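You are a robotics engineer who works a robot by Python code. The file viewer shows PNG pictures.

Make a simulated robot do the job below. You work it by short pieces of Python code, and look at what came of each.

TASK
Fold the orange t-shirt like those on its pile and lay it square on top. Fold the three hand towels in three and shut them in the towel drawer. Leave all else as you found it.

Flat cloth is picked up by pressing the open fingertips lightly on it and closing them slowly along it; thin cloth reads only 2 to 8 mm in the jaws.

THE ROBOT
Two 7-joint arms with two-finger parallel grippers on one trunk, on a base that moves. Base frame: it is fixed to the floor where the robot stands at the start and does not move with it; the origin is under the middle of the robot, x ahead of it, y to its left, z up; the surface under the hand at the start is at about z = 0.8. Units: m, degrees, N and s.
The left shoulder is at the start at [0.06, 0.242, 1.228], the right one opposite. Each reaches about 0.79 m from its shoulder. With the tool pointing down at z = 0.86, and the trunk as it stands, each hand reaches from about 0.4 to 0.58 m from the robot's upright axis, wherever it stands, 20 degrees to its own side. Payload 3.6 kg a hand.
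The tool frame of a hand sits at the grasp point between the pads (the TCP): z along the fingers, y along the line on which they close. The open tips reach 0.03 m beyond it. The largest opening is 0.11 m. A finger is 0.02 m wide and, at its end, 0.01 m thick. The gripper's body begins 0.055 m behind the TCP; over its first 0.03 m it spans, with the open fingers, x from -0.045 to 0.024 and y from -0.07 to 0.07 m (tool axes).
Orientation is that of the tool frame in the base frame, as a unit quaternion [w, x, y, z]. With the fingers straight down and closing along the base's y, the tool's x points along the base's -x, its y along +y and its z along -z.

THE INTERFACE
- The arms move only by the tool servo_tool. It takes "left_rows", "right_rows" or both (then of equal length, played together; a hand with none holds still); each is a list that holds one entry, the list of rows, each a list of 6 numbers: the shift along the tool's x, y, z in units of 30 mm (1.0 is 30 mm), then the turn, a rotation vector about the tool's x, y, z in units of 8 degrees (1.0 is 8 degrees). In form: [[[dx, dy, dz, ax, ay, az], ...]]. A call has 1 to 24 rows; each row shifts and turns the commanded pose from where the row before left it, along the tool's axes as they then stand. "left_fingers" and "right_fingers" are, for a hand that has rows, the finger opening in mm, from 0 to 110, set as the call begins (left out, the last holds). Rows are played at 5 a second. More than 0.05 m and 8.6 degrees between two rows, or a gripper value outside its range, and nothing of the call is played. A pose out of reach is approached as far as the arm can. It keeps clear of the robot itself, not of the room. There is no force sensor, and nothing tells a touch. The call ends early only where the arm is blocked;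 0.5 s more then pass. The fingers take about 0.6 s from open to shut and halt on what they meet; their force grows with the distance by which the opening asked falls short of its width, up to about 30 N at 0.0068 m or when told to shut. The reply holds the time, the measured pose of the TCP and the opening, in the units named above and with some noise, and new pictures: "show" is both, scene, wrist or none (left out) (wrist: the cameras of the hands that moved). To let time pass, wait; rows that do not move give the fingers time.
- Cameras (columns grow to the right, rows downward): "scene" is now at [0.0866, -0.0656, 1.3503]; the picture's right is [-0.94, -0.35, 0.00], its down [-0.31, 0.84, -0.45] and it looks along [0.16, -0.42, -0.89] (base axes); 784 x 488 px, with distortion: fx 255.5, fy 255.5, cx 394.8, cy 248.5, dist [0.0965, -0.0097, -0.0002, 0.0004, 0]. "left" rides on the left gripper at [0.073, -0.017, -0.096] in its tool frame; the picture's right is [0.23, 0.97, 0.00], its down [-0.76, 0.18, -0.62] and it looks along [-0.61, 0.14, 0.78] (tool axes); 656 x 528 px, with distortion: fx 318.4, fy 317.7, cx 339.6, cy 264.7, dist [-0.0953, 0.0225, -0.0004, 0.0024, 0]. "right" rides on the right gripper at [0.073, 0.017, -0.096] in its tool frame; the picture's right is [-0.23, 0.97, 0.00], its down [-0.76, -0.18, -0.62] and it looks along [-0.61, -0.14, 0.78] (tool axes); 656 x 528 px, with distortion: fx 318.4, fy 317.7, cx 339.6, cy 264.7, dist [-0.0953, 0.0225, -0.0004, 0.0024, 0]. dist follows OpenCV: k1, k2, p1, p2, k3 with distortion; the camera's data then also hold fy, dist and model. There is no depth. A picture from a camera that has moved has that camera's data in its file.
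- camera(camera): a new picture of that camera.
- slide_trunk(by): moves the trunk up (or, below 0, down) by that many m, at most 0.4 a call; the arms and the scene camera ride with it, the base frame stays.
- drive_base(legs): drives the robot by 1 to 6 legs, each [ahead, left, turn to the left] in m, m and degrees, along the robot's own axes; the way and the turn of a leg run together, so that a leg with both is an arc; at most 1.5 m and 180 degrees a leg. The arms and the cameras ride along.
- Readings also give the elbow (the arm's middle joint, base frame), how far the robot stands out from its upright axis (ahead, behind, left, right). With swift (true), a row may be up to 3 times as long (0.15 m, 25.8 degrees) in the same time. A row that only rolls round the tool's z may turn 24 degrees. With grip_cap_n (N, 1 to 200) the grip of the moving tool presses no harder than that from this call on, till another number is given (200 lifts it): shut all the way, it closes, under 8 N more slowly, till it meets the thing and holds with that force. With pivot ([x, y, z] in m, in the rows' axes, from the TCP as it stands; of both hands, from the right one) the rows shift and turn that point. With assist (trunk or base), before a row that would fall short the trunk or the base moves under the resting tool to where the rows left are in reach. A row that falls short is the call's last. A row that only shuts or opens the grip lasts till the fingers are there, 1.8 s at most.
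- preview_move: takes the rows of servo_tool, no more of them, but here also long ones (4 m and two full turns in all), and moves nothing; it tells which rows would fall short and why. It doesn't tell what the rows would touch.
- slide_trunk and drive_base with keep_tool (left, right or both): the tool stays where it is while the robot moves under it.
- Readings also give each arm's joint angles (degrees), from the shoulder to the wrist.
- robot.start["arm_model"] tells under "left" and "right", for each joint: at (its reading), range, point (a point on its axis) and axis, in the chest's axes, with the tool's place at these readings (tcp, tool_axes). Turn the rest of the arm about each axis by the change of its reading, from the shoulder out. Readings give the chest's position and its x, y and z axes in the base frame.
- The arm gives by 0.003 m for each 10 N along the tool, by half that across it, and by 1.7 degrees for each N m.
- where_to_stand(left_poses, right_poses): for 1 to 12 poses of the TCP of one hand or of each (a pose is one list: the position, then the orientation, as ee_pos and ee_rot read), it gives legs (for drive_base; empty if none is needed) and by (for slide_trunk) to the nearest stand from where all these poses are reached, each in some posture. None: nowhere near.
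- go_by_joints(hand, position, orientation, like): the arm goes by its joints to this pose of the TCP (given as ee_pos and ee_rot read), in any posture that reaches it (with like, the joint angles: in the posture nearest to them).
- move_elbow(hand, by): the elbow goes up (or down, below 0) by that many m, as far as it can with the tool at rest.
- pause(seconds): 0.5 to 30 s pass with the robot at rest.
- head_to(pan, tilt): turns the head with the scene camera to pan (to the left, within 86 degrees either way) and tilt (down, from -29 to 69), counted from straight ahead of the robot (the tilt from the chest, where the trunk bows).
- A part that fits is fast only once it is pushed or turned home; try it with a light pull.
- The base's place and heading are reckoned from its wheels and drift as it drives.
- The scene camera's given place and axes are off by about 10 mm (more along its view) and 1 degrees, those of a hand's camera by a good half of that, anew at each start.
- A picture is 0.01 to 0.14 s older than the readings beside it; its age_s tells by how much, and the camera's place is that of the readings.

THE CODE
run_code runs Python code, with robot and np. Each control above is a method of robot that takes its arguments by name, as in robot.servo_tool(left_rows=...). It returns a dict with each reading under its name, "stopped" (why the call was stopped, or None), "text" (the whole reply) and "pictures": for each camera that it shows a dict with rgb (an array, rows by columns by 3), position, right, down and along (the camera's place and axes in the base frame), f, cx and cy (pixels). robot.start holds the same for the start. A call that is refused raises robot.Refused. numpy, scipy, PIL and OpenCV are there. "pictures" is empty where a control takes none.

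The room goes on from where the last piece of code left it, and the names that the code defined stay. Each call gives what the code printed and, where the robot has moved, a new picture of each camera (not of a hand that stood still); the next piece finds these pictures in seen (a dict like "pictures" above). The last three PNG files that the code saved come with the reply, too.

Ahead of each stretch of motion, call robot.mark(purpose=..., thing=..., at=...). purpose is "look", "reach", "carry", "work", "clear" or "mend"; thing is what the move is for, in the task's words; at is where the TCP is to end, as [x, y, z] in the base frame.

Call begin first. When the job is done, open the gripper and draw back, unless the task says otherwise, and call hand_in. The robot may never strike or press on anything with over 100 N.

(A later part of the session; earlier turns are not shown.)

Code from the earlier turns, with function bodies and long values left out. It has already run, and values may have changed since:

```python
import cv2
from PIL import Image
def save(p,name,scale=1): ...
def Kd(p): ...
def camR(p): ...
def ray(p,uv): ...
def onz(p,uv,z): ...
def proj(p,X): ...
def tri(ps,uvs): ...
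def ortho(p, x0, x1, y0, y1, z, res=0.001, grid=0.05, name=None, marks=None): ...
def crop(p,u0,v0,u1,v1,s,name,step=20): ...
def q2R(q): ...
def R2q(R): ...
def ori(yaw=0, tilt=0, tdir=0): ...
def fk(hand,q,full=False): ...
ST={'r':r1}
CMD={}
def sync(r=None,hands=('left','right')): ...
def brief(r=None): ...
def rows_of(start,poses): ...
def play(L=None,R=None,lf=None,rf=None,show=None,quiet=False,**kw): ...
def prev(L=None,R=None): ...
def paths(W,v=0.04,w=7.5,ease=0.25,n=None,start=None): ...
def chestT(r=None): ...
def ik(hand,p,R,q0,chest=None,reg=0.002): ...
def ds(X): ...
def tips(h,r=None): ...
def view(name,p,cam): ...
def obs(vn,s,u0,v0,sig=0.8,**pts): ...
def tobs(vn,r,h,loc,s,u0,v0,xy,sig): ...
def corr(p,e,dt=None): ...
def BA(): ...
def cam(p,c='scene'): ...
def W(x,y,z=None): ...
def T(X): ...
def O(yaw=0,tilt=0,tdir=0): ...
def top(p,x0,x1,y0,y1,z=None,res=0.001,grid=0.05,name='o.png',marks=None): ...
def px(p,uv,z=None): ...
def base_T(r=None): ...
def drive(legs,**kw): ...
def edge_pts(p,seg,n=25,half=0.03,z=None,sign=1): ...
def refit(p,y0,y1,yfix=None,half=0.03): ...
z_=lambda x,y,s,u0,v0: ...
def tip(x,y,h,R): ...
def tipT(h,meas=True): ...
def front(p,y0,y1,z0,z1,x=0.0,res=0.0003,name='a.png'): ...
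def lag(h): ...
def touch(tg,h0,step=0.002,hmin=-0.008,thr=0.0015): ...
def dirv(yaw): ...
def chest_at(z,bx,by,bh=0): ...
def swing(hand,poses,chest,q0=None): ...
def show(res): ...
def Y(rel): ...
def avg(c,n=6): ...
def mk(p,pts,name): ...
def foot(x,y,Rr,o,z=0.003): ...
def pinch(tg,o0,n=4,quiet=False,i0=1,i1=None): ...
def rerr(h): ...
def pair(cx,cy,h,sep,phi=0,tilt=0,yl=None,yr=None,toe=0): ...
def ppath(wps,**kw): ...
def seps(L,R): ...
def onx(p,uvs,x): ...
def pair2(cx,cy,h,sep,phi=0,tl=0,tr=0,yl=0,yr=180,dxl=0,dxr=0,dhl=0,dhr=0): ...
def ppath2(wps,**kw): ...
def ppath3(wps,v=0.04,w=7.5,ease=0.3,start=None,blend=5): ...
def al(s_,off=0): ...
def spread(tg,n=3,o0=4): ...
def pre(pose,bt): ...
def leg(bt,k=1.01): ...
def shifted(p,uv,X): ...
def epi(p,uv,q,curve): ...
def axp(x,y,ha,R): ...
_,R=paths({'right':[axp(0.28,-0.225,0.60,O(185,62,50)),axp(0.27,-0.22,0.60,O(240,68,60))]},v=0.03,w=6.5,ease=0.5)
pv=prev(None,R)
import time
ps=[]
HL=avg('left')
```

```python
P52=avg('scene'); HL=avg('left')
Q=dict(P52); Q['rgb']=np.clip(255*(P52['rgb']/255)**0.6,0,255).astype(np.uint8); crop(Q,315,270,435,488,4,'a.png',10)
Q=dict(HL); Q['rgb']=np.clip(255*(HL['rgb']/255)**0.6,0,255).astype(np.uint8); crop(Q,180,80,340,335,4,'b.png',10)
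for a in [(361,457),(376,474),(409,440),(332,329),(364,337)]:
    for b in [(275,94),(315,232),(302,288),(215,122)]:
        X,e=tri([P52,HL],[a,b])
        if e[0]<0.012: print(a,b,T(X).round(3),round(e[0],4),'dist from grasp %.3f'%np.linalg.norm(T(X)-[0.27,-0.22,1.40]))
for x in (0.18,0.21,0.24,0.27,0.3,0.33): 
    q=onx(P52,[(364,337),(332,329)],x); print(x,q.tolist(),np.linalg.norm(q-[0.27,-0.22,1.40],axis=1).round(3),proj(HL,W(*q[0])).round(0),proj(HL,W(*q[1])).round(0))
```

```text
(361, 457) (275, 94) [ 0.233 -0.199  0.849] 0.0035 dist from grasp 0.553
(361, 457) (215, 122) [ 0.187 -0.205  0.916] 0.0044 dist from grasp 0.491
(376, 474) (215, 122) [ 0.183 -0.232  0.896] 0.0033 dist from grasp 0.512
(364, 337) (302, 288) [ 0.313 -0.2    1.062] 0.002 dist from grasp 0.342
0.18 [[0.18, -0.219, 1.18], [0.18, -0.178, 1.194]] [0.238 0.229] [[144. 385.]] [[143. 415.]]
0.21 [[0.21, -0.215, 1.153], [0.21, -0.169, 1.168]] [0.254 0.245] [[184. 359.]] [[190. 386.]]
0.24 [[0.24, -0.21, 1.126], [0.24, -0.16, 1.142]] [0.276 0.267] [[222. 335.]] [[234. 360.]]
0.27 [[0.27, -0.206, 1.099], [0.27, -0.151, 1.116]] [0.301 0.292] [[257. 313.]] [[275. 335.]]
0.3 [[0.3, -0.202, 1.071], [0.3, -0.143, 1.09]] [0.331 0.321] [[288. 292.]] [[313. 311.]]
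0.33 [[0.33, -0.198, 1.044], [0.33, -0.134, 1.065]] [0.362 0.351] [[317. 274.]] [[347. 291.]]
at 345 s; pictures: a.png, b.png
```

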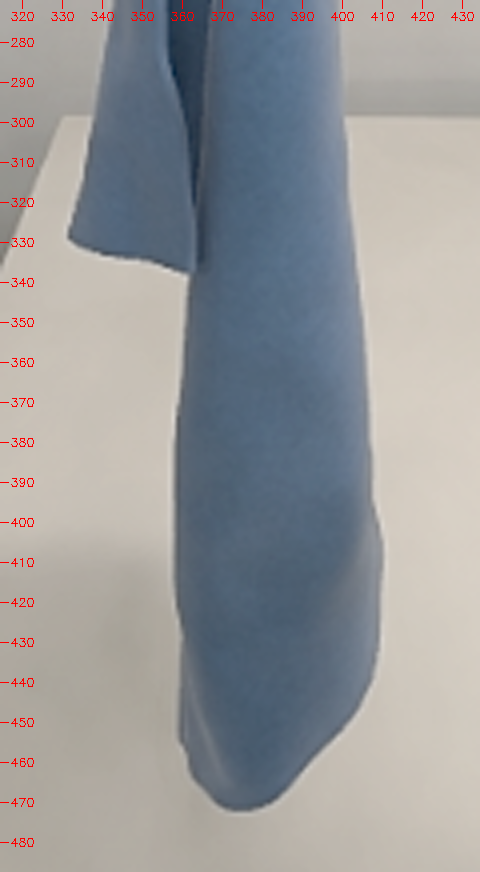

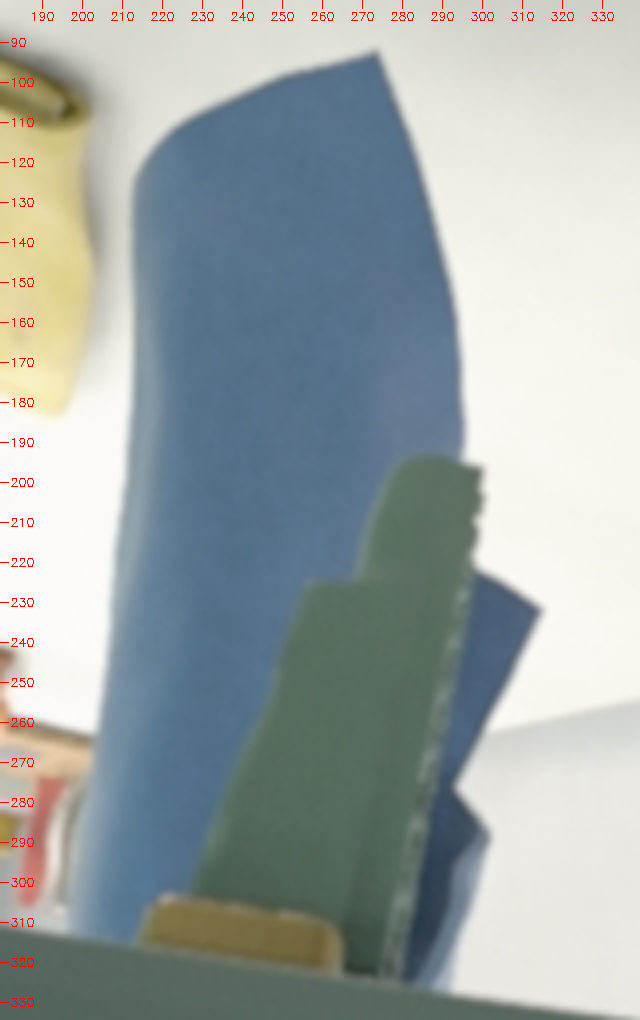

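```python
L,_=paths({'left':[axp(0.175,-0.06,0.355,O(-58,72,-58))]},v=0.03,w=6.5,ease=0.5)
pv=prev(L,None)
if 'every row' in pv['text']:
    robot.mark(purpose='reach',thing='blue hand towel',at=W(0.22,-0.2,1.14).tolist())
    r=play(L,None,lf=60,show='both')
    P53=avg('scene'); HL=avg('left')
    Q=dict(HL); Q['rgb']=np.clip(255*(HL['rgb']/255)**0.6,0,255).astype(np.uint8); crop(Q,180,0,480,345,3,'b.png',20)
    Q=dict(P53); Q['rgb']=np.clip(255*(P53['rgb']/255)**0.6,0,255).astype(np.uint8); crop(Q,310,150,420,360,5,'a.png',10)
```

```text
PREVIEW: every row is in reach
t=347.3 stopped=None
 left p=[0.5261, -0.0469, 1.1642] err_mm=[-1.0, -0.2, -0.1] ang=0.1 open=0.0598 q=[91.8, 89.5, -89.2, 134.3, 132.7, -23.5, -35.7] elbow=[0.3111, 0.3641, 1.2361]
 right p=[0.5601, -0.2752, 1.4115] err_mm=[-0.6, -1.5, 0.3] ang=0.2 open=0.0029 q=[93.2, 14.7, -34.9, 95.9, 101.2, -93.8, -139.0] elbow=[0.3369, -0.5372, 1.248]
 base=[0.0733, -0.141, -16.2] chest=[0.1086, -0.1526, 1.2402] out=[0.53, 0.32, 0.62, 0.37]
at 347 s; pictures: scene, left, b.png, a.png
```

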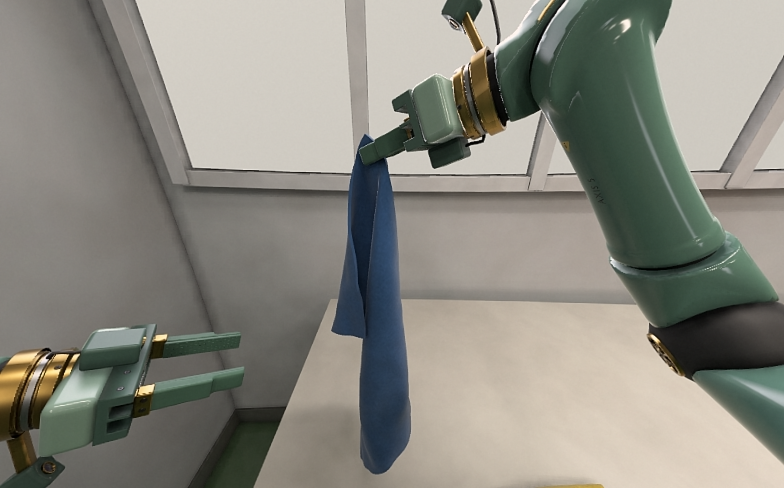

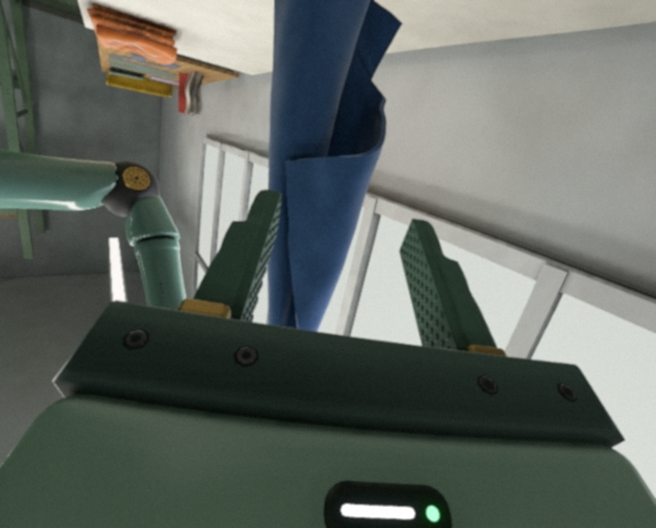

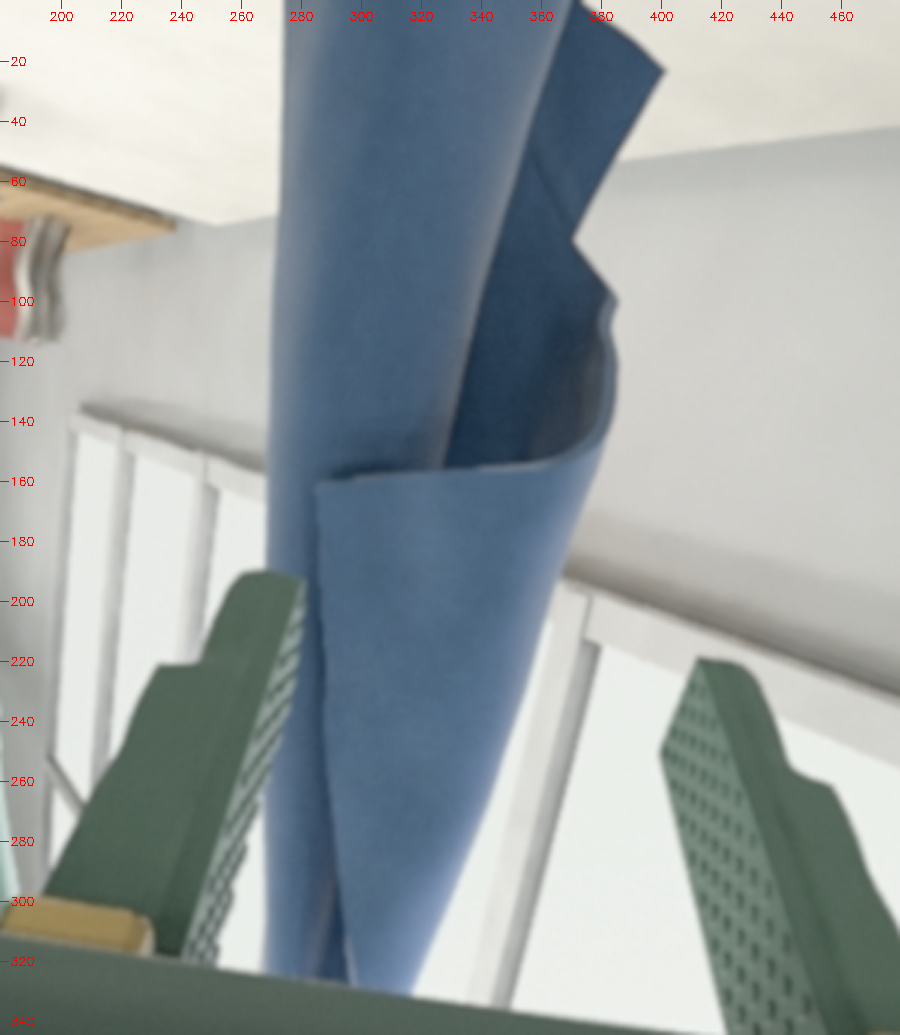

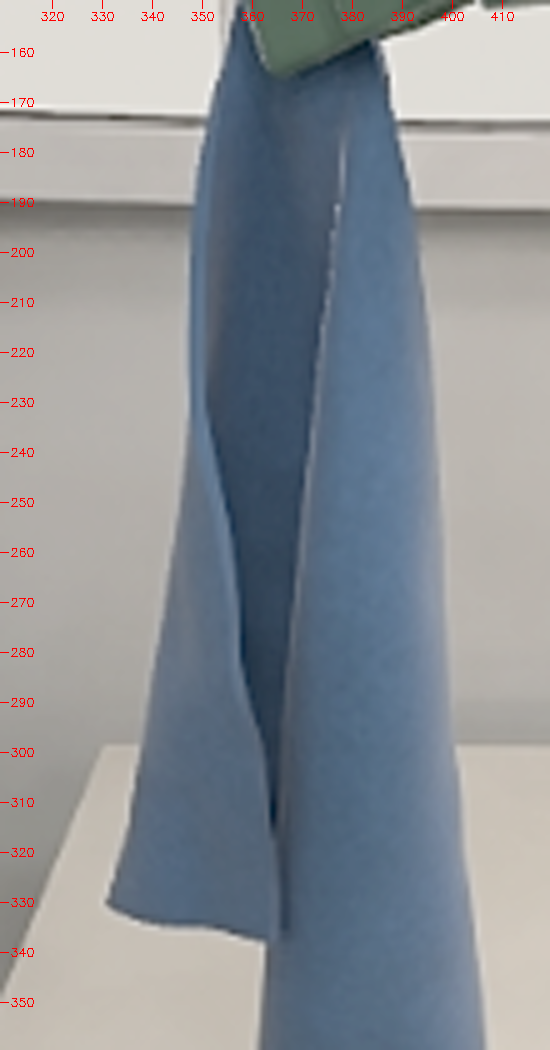

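```python
X,e=tri([P53,HL],[(365,338),(285,161)]); print('C',T(X).round(4),e)
edge=[(365,338),(363,315),(361,297),(357,280),(355,260),(350,235),(349,210)]
for uv in [(286,190),(287,220),(289,250),(291,280),(296,325)]: print('edge',uv,epi(HL,uv,P53,edge))
hem=[(365,338),(355,335.5),(345,334.5),(336,332.5),(331,330.5)]
for uv in [(300,159),(320,157),(340,156),(360,154),(374,149)]: print('hem',uv,epi(HL,uv,P53,hem))
for uv in [(269,160),(327,155)]:
    for c,nm in (([(366,320),(363,345),(362,380)],'left sil'),([(403,320),(405,345),(407,380)],'right sil')): print('tube',uv,nm,epi(HL,uv,P53,c))
```

```text
C [ 0.2202 -0.2145  1.1421] [np.float64(0.00015573340313656248), np.float64(0.00015573340313661138)]
edge (286, 190) (array([ 0.225 , -0.2126,  1.1678]), 0.0)
edge (287, 220) (array([ 0.2298, -0.2106,  1.1958]), 0.2)
edge (289, 250) (array([ 0.2346, -0.2058,  1.2249]), 0.1)
edge (291, 280) (array([ 0.2403, -0.2021,  1.2564]), 0.1)
edge (296, 325) (array([ 0.2515, -0.1949,  1.3082]), 0.2)
hem (300, 159) (array([ 0.2285, -0.2028,  1.1376]), 0.1)
hem (320, 157) (array([ 0.2378, -0.1862,  1.1322]), 0.2)
hem (340, 156) (array([ 0.2464, -0.17  ,  1.1277]), 0.0)
hem (360, 154) (array([ 0.2563, -0.1572,  1.1228]), 0.0)
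hem (374, 149) (array([ 0.2653, -0.152 ,  1.1165]), 0.1)
tube (269, 160) left sil (array([ 0.2045, -0.2136,  1.1434]), 0.2)
tube (269, 160) right sil (array([ 0.2322, -0.2739,  1.1483]), 0.2)
tube (327, 155) left sil (array([ 0.2608, -0.2101,  1.1302]), 0.1)
tube (327, 155) right sil (array([ 0.3002, -0.2679,  1.1321]), 10.0)
at 347 s; pictures: none, as the robot has not moved
```

```python
_,R=paths({'right':[axp(0.37,-0.265,0.60,O(190,68,10))]},v=0.012,w=4.5,ease=0.9)
pv=prev(None,R); print(len(R))
if 'every row' in pv['text']:
    robot.mark(purpose='work',thing='blue hand towel',at=R[-1][0].tolist())
    r=play(None,R); time.sleep(2.5)
```

```text
PREVIEW: every row is in reach
20
t=351.8 stopped=None
 left p=[0.5262, -0.0471, 1.1642] err_mm=[-0.9, -0.4, -0.1] ang=0.1 open=0.0598 q=[92.0, 89.6, -89.1, 134.3, 132.7, -23.7, -35.5] elbow=[0.312, 0.3641, 1.2349]
 right p=[0.6358, -0.3242, 1.4112] err_mm=[-0.7, -1.4, -0.0] ang=0.2 open=0.0029 q=[104.1, 8.5, -52.3, 86.4, 71.3, -112.0, -95.1] elbow=[0.348, -0.498, 1.2991]
 base=[0.0733, -0.141, -16.2] chest=[0.1089, -0.1528, 1.2389] out=[0.63, 0.32, 0.62, 0.34]
at 352 s; pictures: scene, right
```

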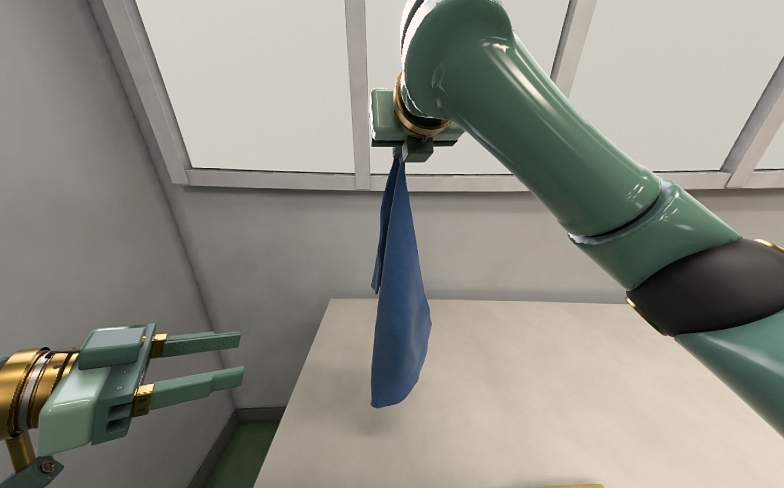

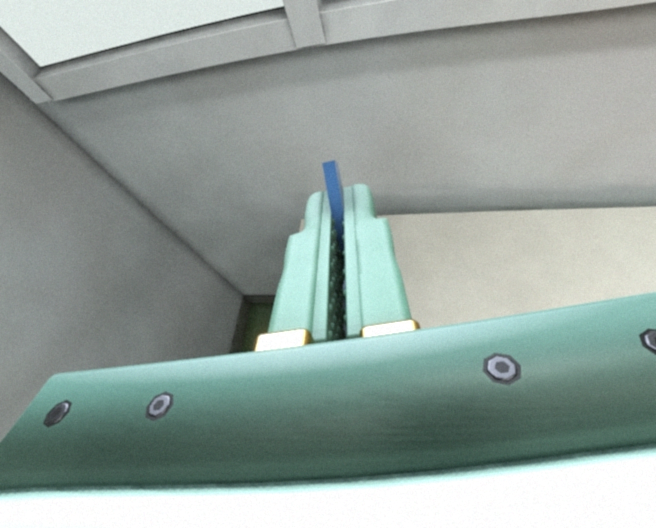

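```python
time.sleep(2.0)
P54=avg('scene',3); HL=avg('left',3)
Q=dict(HL); Q['rgb']=np.clip(255*(HL['rgb']/255)**0.6,0,255).astype(np.uint8); crop(Q,220,0,520,345,3,'b.png',20)
Q=dict(P54); Q['rgb']=np.clip(255*(P54['rgb']/255)**0.6,0,255).astype(np.uint8); crop(Q,340,135,450,345,5,'a.png',10)
```

```text
at 353 s; pictures: b.png, a.png
```

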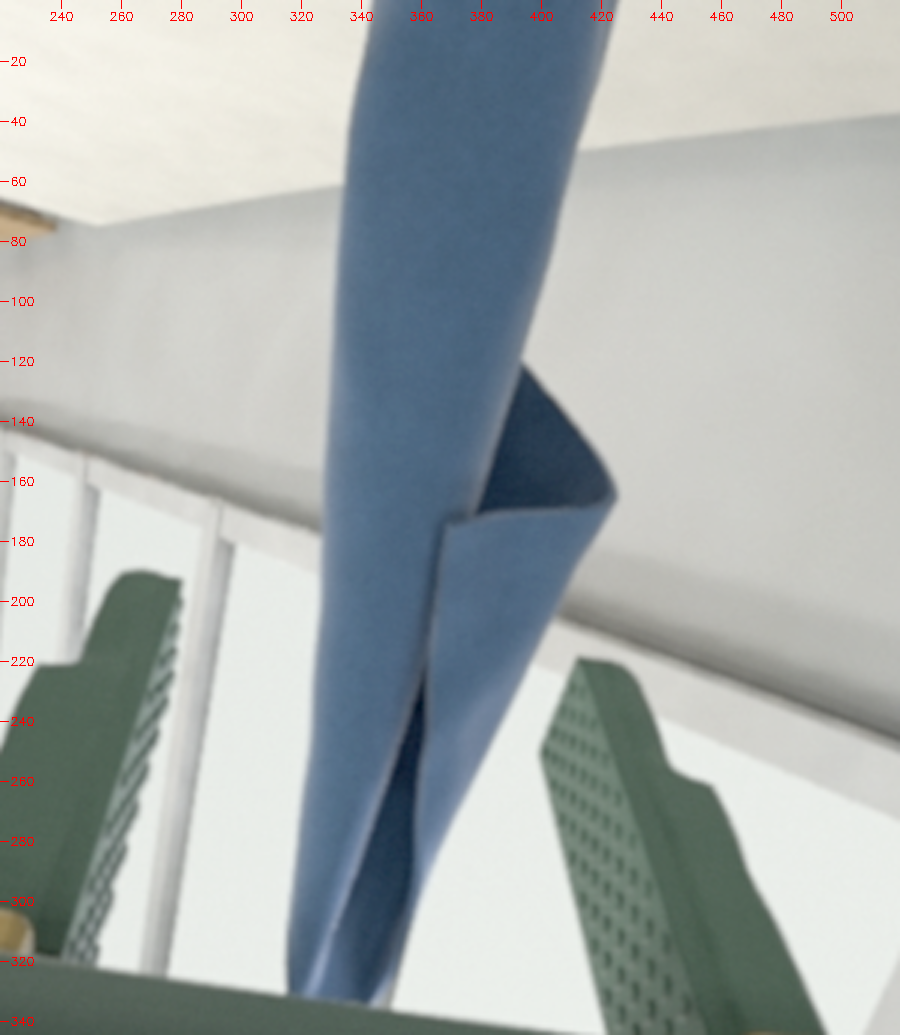

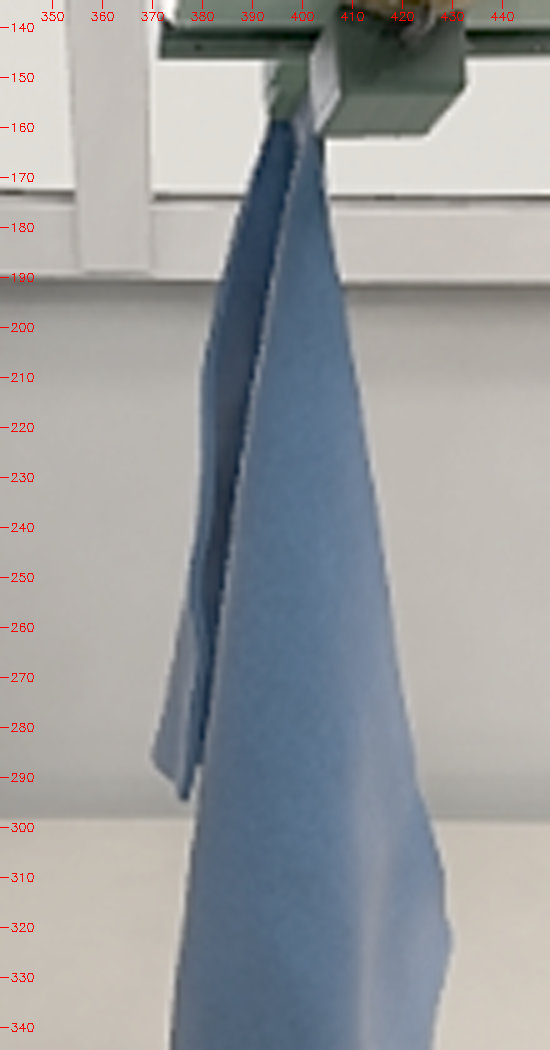

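```python
X,e=tri([P54,HL],[(376,294.5),(367.5,174)]); print('C',T(X).round(4),e)
edge=[(376,294.5),(377.5,280),(379.5,268),(379,255),(380.5,235),(380.5,212),(384,190)]
for uv in [(365.5,195),(364,215),(362,235),(359,260),(358,285),(356,305)]: print('edge',uv,epi(HL,uv,P54,edge))
hem=[(376,294.5),(373,290),(370,286)]
for uv in [(380,171),(400,169.5),(420,168),(425,164)]: print('hem',uv,epi(HL,uv,P54,hem))
tl=[(394,190),(388,230),(383,265),(379,295),(376,320)]
for uv in [(379,170),(362,220),(345,270),(330,310)]: print('tube left side',uv,epi(HL,uv,P54,tl))
for uv in [(327,170),(324,240)]: print('tube near sil',uv,epi(HL,uv,P54,[(404,230),(404,330)]))
time.sleep(2); H2=avg('left',3); print(np.abs(H2['rgb'].astype(int)-HL['rgb']).mean())
Q=dict(H2); Q['rgb']=np.clip(255*(H2['rgb']/255)**0.6,0,255).astype(np.uint8); crop(Q,220,0,520,345,3,'b.png',20)
```

```text
C [ 0.331  -0.2248  1.1438] [np.float64(0.0016900477676696105), np.float64(0.0016900477676698052)]
edge (365.5, 195) (array([ 0.3352, -0.2263,  1.1664]), 0.1)
edge (364, 215) (array([ 0.3437, -0.23  ,  1.1912]), 0.1)
edge (362, 235) (array([ 0.3483, -0.2301,  1.2168]), 0.2)
edge (359, 260) (array([ 0.3557, -0.2322,  1.2518]), 0.2)
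edge (358, 285) (array([ 0.3653, -0.2324,  1.2892]), 0.2)
edge (356, 305) (array([ 0.3752, -0.2365,  1.3242]), 0.1)
hem (380, 171) (array([ 0.3454, -0.2228,  1.1366]), 0.1)
hem (400, 169.5) (array([ 0.3691, -0.2154,  1.1303]), 0.1)
hem (420, 168) (array([ 0.3941, -0.2077,  1.1236]), 0.1)
hem (425, 164) (array([ 0.4011, -0.2077,  1.1177]), 0.1)
tube left side (379, 170) (array([ 0.3499, -0.2296,  1.1361]), 0.4)
tube left side (362, 220) (array([ 0.3492, -0.2374,  1.1995]), 0.3)
tube left side (345, 270) (array([ 0.3485, -0.2465,  1.272 ]), 0.3)
tube left side (330, 310) (array([ 0.3461, -0.2557,  1.3388]), 0.2)
tube near sil (327, 170) (array([ 0.3106, -0.2774,  1.1497]), 0.1)
tube near sil (324, 240) (array([ 0.3264, -0.2762,  1.2399]), 0.5)
5.854740237743287
at 353 s; pictures: b.png
```

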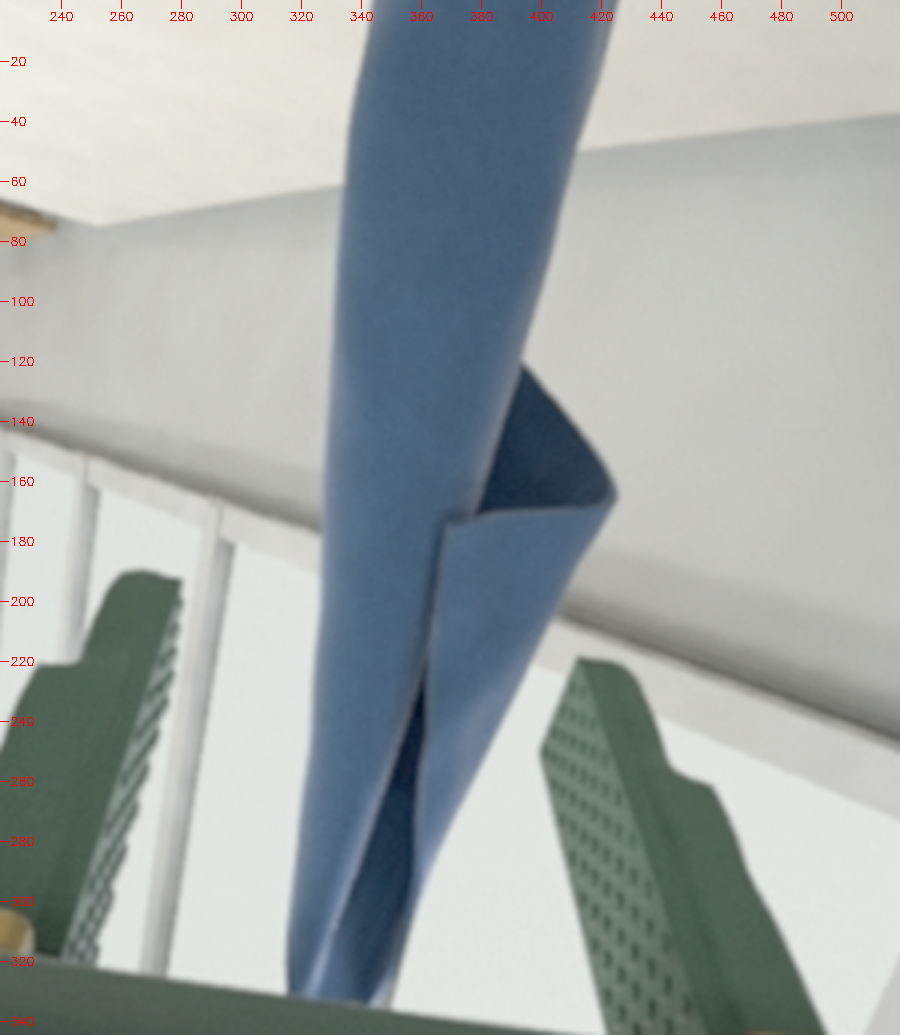

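```python
hd=-22; RC=O(hd,100,hd); f=np.array([np.cos(np.radians(hd)),np.sin(np.radians(hd))]); l=np.array([-f[1],f[0]])
E=np.array([0.356,-0.232])
so=E-0.05*f+0.008*l
L,_=paths({'left':[axp(0.225,-0.11,0.36,O(-36,64,-36)),axp(0.275,-0.175,0.41,O(-24,80,-24)),axp(*so,0.442,RC)]},v=0.03,w=6,ease=0.5)
pv=prev(L+[axp(*(E+0.028*f),0.45,RC),axp(0.355,-0.225,0.358,O(-10,100,-10))],None); print(len(L))
show(swing('left',L[1::2]+[L[-1]],chestT(),ST['r']['left_joint angles']))
```

```text
PREVIEW: every row is in reach
15
    [95, 86, -91, 137, 102, -22, -2] err 0.000 0.0 elbow [-0.15, 0.3, 1.24]
    [92, 80, -85, 140, 69, -32, 41] err 0.000 0.0 elbow [-0.11, 0.29, 1.23]
    [93, 69, -82, 140, 60, -53, 69] err 0.000 0.0 elbow [-0.05, 0.27, 1.23]
    [88, 57, -78, 139, 45, -67, 88] err 0.000 0.0 elbow [-0.0, 0.23, 1.22]
    [85, 46, -77, 135, 35, -78, 98] err 0.000 0.0 elbow [0.04, 0.19, 1.2]
    [82, 42, -77, 131, 20, -77, 101] err 0.000 0.0 elbow [0.05, 0.17, 1.18]
    [79, 39, -77, 127, 8, -74, 104] err 0.000 0.0 elbow [0.06, 0.16, 1.17]
    [79, 38, -78, 126, 3, -73, 105] err 0.000 0.0 elbow [0.06, 0.16, 1.16]
at 353 s; pictures: scene
```

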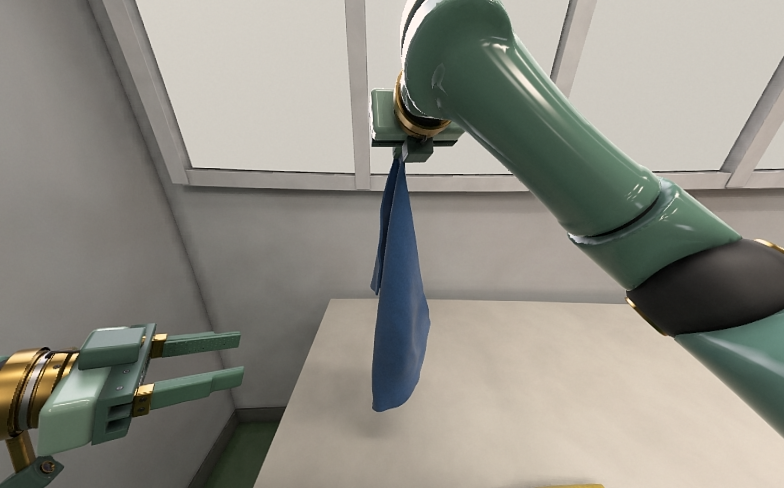

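```python
robot.mark(purpose='reach',thing='blue hand towel',at=L[-1][0].tolist())
r=play(L,None,lf=30,show='both')
HL2=avg('left',3); P55=avg('scene',3)
Q=dict(HL2); Q['rgb']=np.clip(255*(HL2['rgb']/255)**0.6,0,255).astype(np.uint8)
mk(Q,[W(0.331,-0.2248,1.1438),W(0.3437,-0.23,1.1912),W(0.3483,-0.2301,1.2168),W(0.3557,-0.2322,1.2518),W(0.3653,-0.2324,1.2892)],'a.png')
```

```text
t=355.9 stopped=None
 left p=[0.6014, -0.2353, 1.2366] err_mm=[-1.2, -0.7, -0.2] ang=0.3 open=0.0298 q=[82.0, 38.5, -81.7, 126.0, 3.7, -74.5, 108.9] elbow=[0.487, 0.1679, 1.18]
 right p=[0.636, -0.3243, 1.411] err_mm=[-0.5, -1.5, -0.2] ang=0.1 open=0.0029 q=[103.9, 8.6, -52.4, 86.6, 71.2, -111.9, -95.1] elbow=[0.3471, -0.498, 1.2991]
 base=[0.0733, -0.141, -16.2] chest=[0.1086, -0.1528, 1.2404] out=[0.63, 0.32, 0.48, 0.34]
at 356 s; pictures: scene, left, a.png
```

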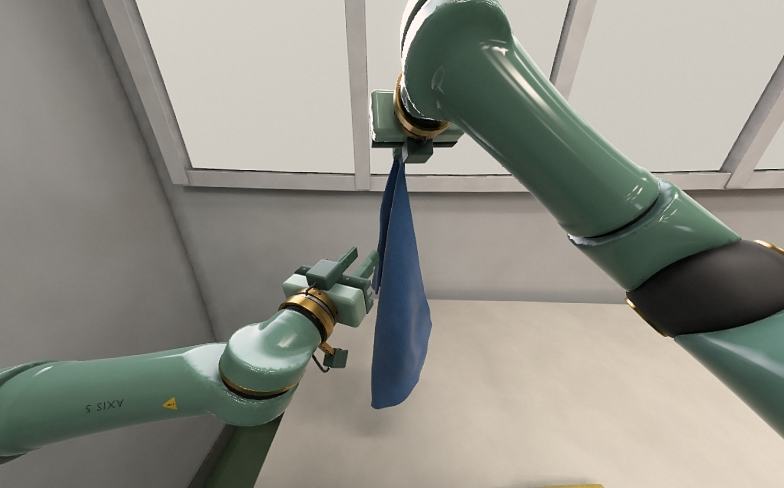

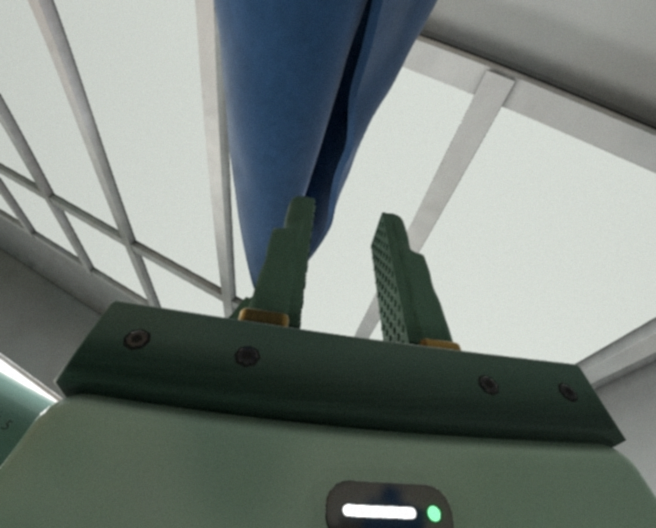

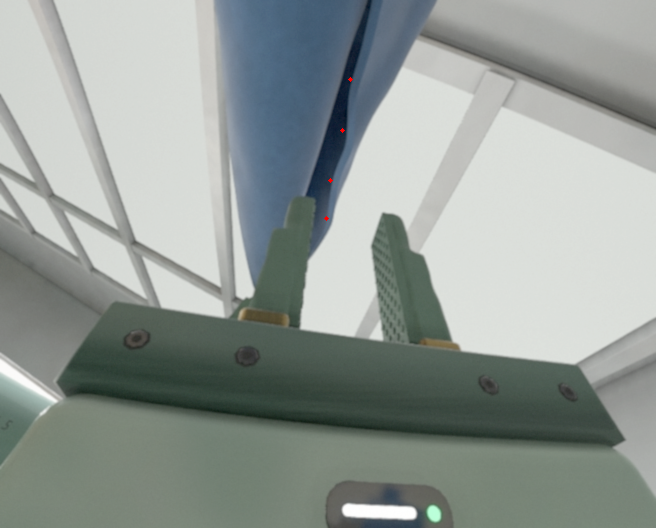

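```python
ins=E+0.030*f+0.009*l
L,_=paths({'left':[axp(*ins,0.455,RC)]},v=0.014,ease=0.5)
r=play(L,None,show='both')
HL2=avg('left',3); P55=avg('scene',3)
Q=dict(HL2); Q['rgb']=np.clip(255*(HL2['rgb']/255)**0.6,0,255).astype(np.uint8); crop(Q,200,0,500,345,3,'a.png')
Q=dict(P55); Q['rgb']=np.clip(255*(P55['rgb']/255)**0.6,0,255).astype(np.uint8); crop(Q,330,150,450,350,5,'b.png',10)
```

```text
t=358.3 stopped=None
 left p=[0.6649, -0.2846, 1.2499] err_mm=[-1.1, -1.1, 0.1] ang=0.4 open=0.0298 q=[87.5, 29.9, -83.3, 107.0, 1.7, -63.0, 108.6] elbow=[0.5019, 0.121, 1.199]
 right p=[0.6361, -0.3243, 1.4112] err_mm=[-0.4, -1.5, -0.0] ang=0.1 open=0.0029 q=[104.0, 8.5, -52.3, 86.4, 71.3, -111.9, -95.1] elbow=[0.3479, -0.498, 1.299]
 base=[0.0733, -0.141, -16.2] chest=[0.1088, -0.153, 1.2398] out=[0.65, 0.32, 0.43, 0.34]
at 358 s; pictures: scene, left, a.png, b.png
```

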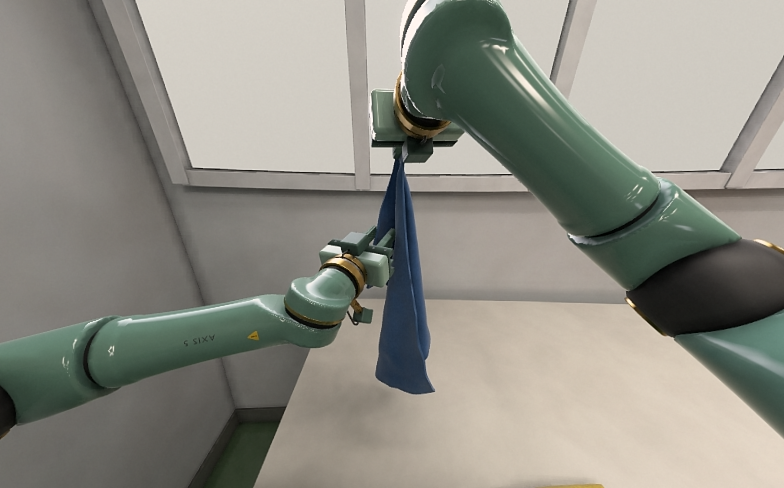

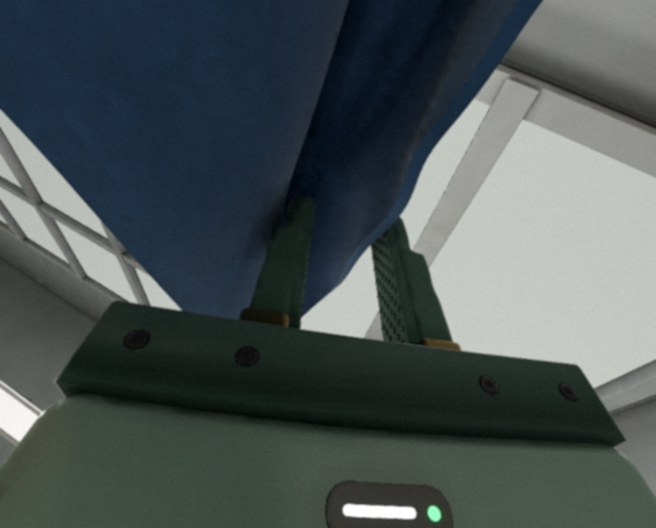

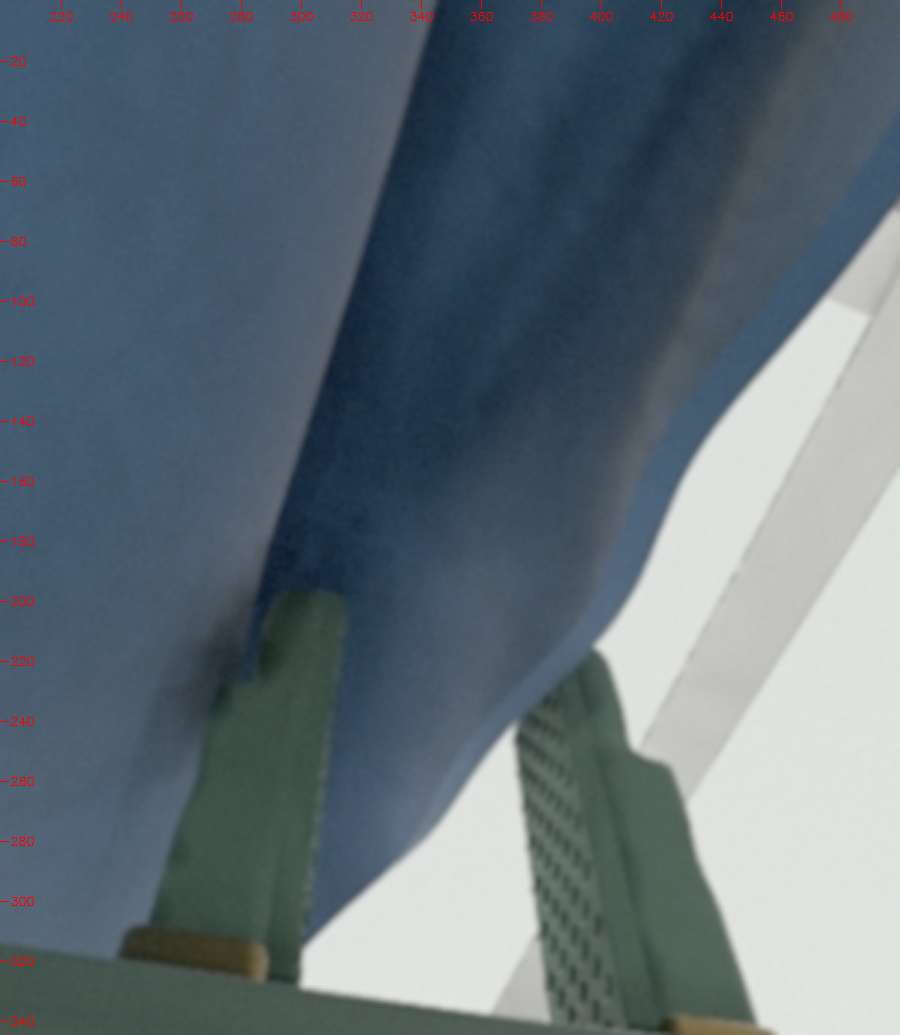

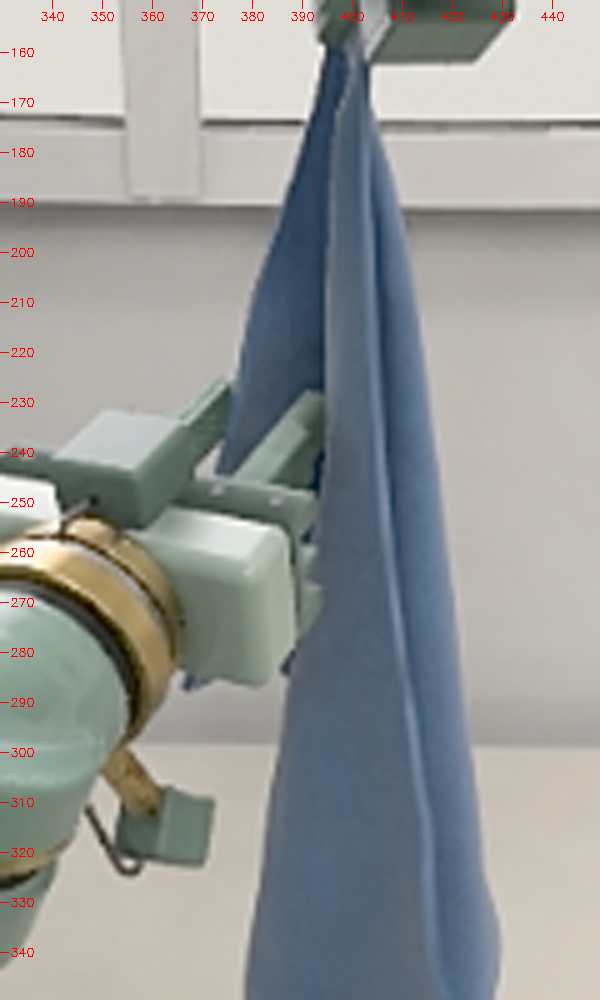

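```python
edge=[(395,160),(388,185),(380.5,208),(377.5,227),(373.5,243),(367,287)]
Rl=CMD['left'][1]; tp=np.array(ST['r']['left_ee_pos'])+Rl.apply([0,0,0.03])
for uv in [(495,60),(460,105),(425,150),(410,190),(395,212),(372,238),(342,278),(305,310)]:
    q,d=epi(HL2,uv,P55,edge); print(uv,q,d,'tool',(Rl.inv().apply(W(*q)-tp)*1000).round(0))
v=ray(P55,(367,287))[0]; o=np.array(P55['position'])
for x in (0.32,0.33,0.34,0.35,0.36): q=onx(P55,[(367,287)],x)[0]; print(q,np.linalg.norm(q-[0.37,-0.265,1.40]).round(3),proj(HL2,W(*q)).round(0))
save(HL2['rgb'],'a.png')
```

```text
(495, 60) [ 0.3884 -0.2081  1.175 ] 0.1 tool [ 77.  27. -23.]
(460, 105) [ 0.4425 -0.2117  1.2046] 0.0 tool [57. 44. 33.]
(425, 150) [ 0.4415 -0.2181  1.2309] 0.0 tool [32. 37. 39.]
(410, 190) [ 0.3649 -0.2141  1.2109] 0.0 tool [ 39.  12. -36.]
(395, 212) [ 0.3622 -0.2155  1.2187] 0.0 tool [ 31.  10. -36.]
(372, 238) [ 0.3778 -0.2206  1.2463] 0.0 tool [  6.  11. -15.]
(342, 278) [ 0.3675 -0.2252  1.2658] 0.0 tool [-14.   3. -20.]
(305, 310) [ 0.3939 -0.2461  1.3453] 0.1 tool [-87.  -6.  26.]
[ 0.32  -0.209  1.17 ] 0.242 [[483. 106.]]
[ 0.33  -0.207  1.163] 0.247 [[531.  38.]]
[ 0.34  -0.206  1.157] 0.252 [[562. -16.]]
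[ 0.35  -0.205  1.151] 0.257 [[592. -66.]]
[ 0.36  -0.204  1.145] 0.262 [[ 623. -116.]]
at 358 s; pictures: a.png
```

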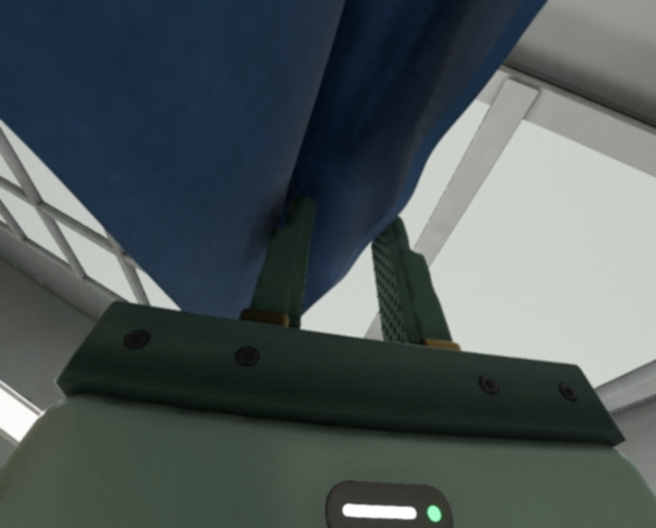

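```python
ins2=E+0.038*f+0.014*l
L,_=paths({'left':[axp(*ins2,0.45,RC)]},v=0.005,ease=0.3)
r=play(L,None,lf=10,show='both')
HL2=avg('left',3); P55=avg('scene',3)
Q=dict(HL2); Q['rgb']=np.clip(255*(HL2['rgb']/255)**0.55,0,255).astype(np.uint8); crop(Q,220,0,520,345,3,'a.png')
Q=dict(P55); Q['rgb']=np.clip(255*(P55['rgb']/255)**0.6,0,255).astype(np.uint8); crop(Q,330,150,450,350,5,'b.png',10)
```

```text
t=362.1 stopped=None
 left p=[0.6744, -0.2853, 1.2449] err_mm=[-0.9, -0.8, 0.1] ang=0.3 open=0.0096 q=[87.0, 29.6, -83.4, 104.8, 0.1, -60.9, 108.8] elbow=[0.502, 0.119, 1.1972]
 right p=[0.6361, -0.3244, 1.4112] err_mm=[-0.4, -1.6, -0.0] ang=0.2 open=0.0029 q=[104.0, 8.5, -52.3, 86.4, 71.3, -111.9, -95.1] elbow=[0.3479, -0.498, 1.299]
 base=[0.0733, -0.141, -16.2] chest=[0.1088, -0.153, 1.2398] out=[0.65, 0.32, 0.43, 0.34]
at 362 s; pictures: scene, left, a.png, b.png
```

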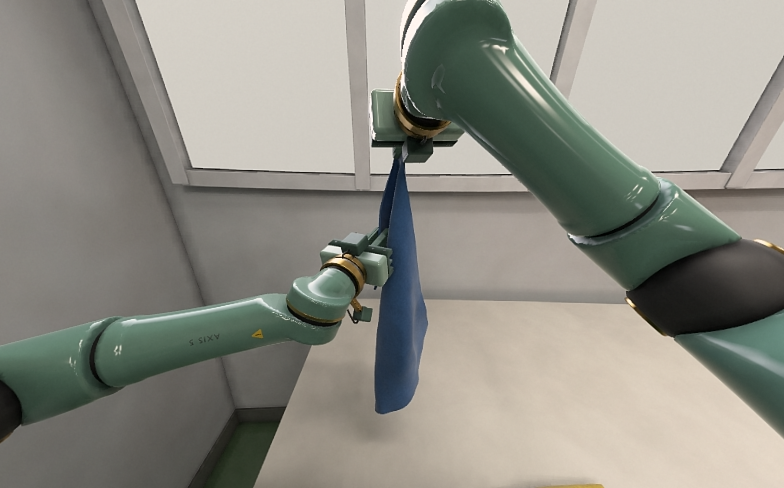

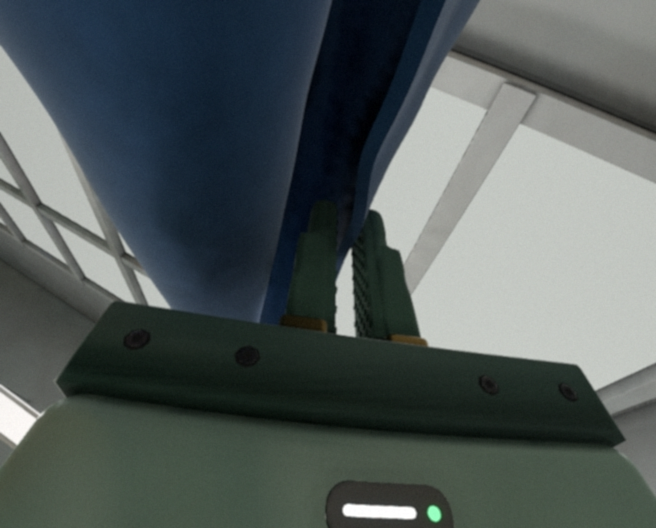

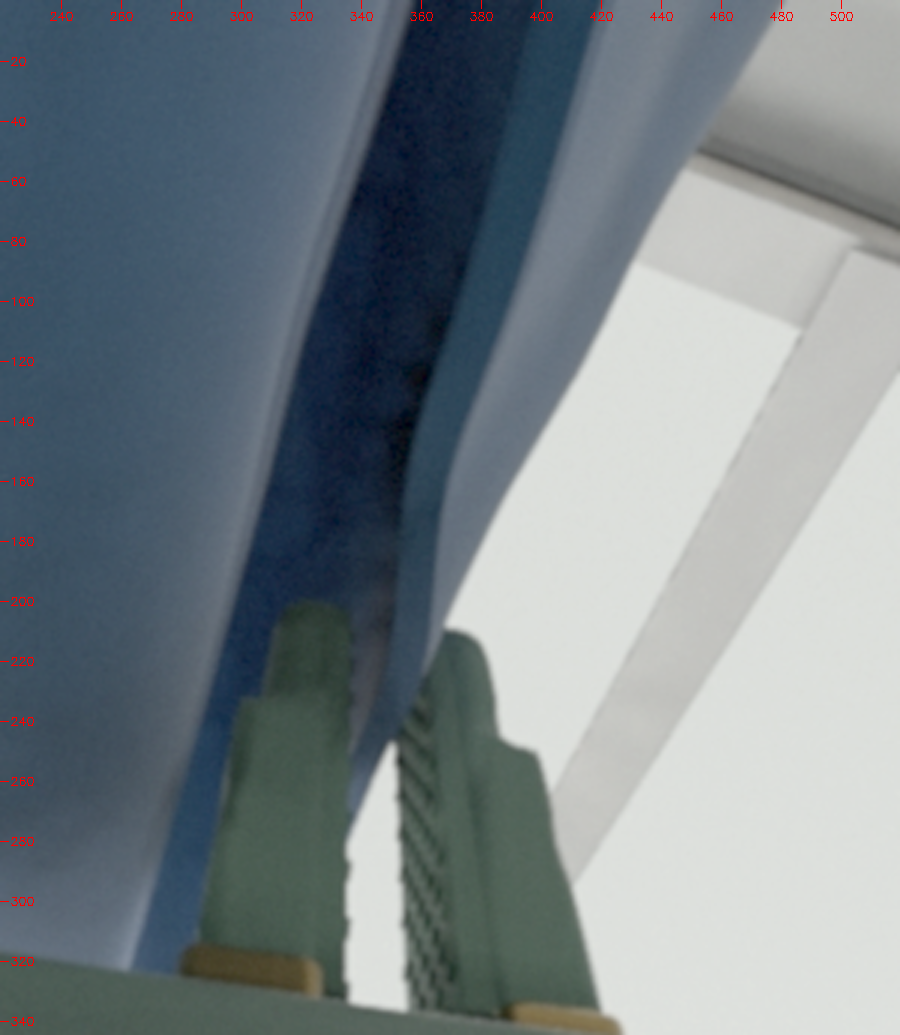

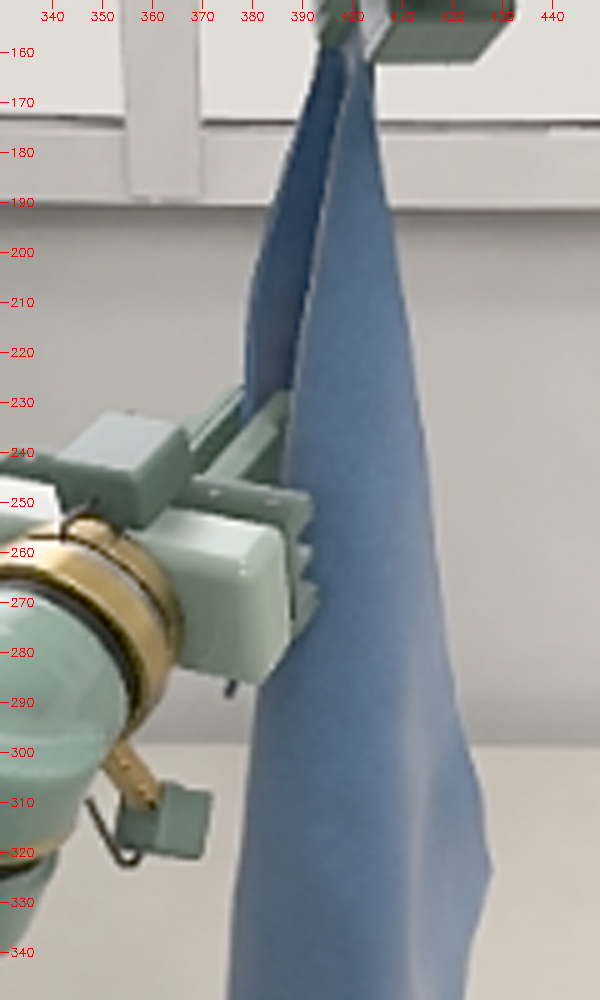

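```python
RC2=O(-34,100,-34); p1=np.array([0.388,-0.226])
L,_=paths({'left':[axp(*p1,0.395,RC2)]},v=0.008,w=2.5,ease=0.4)
pv=prev(L,None)
r=play(L,None,show='both')
HL2=avg('left',3); P55=avg('scene',3)
Q=dict(HL2); Q['rgb']=np.clip(255*(HL2['rgb']/255)**0.55,0,255).astype(np.uint8); crop(Q,220,0,520,345,3,'a.png')
Q=dict(P55); Q['rgb']=np.clip(255*(P55['rgb']/255)**0.6,0,255).astype(np.uint8); crop(Q,330,150,450,350,5,'b.png',10)
```

```text
PREVIEW: every row is in reach
t=367.2 stopped=None
 left p=[0.6722, -0.2716, 1.1895] err_mm=[-1.4, -0.9, -0.3] ang=0.4 open=0.0096 q=[80.3, 35.9, -84.5, 103.4, -21.7, -40.1, 116.3] elbow=[0.4889, 0.155, 1.1681]
 right p=[0.6361, -0.3244, 1.4112] err_mm=[-0.4, -1.6, -0.0] ang=0.2 open=0.0029 q=[104.1, 8.5, -52.3, 86.4, 71.3, -112.0, -95.1] elbow=[0.3479, -0.498, 1.299]
 base=[0.0733, -0.141, -16.2] chest=[0.1089, -0.1531, 1.2396] out=[0.65, 0.32, 0.46, 0.34]
at 367 s; pictures: scene, left, a.png, b.png
```

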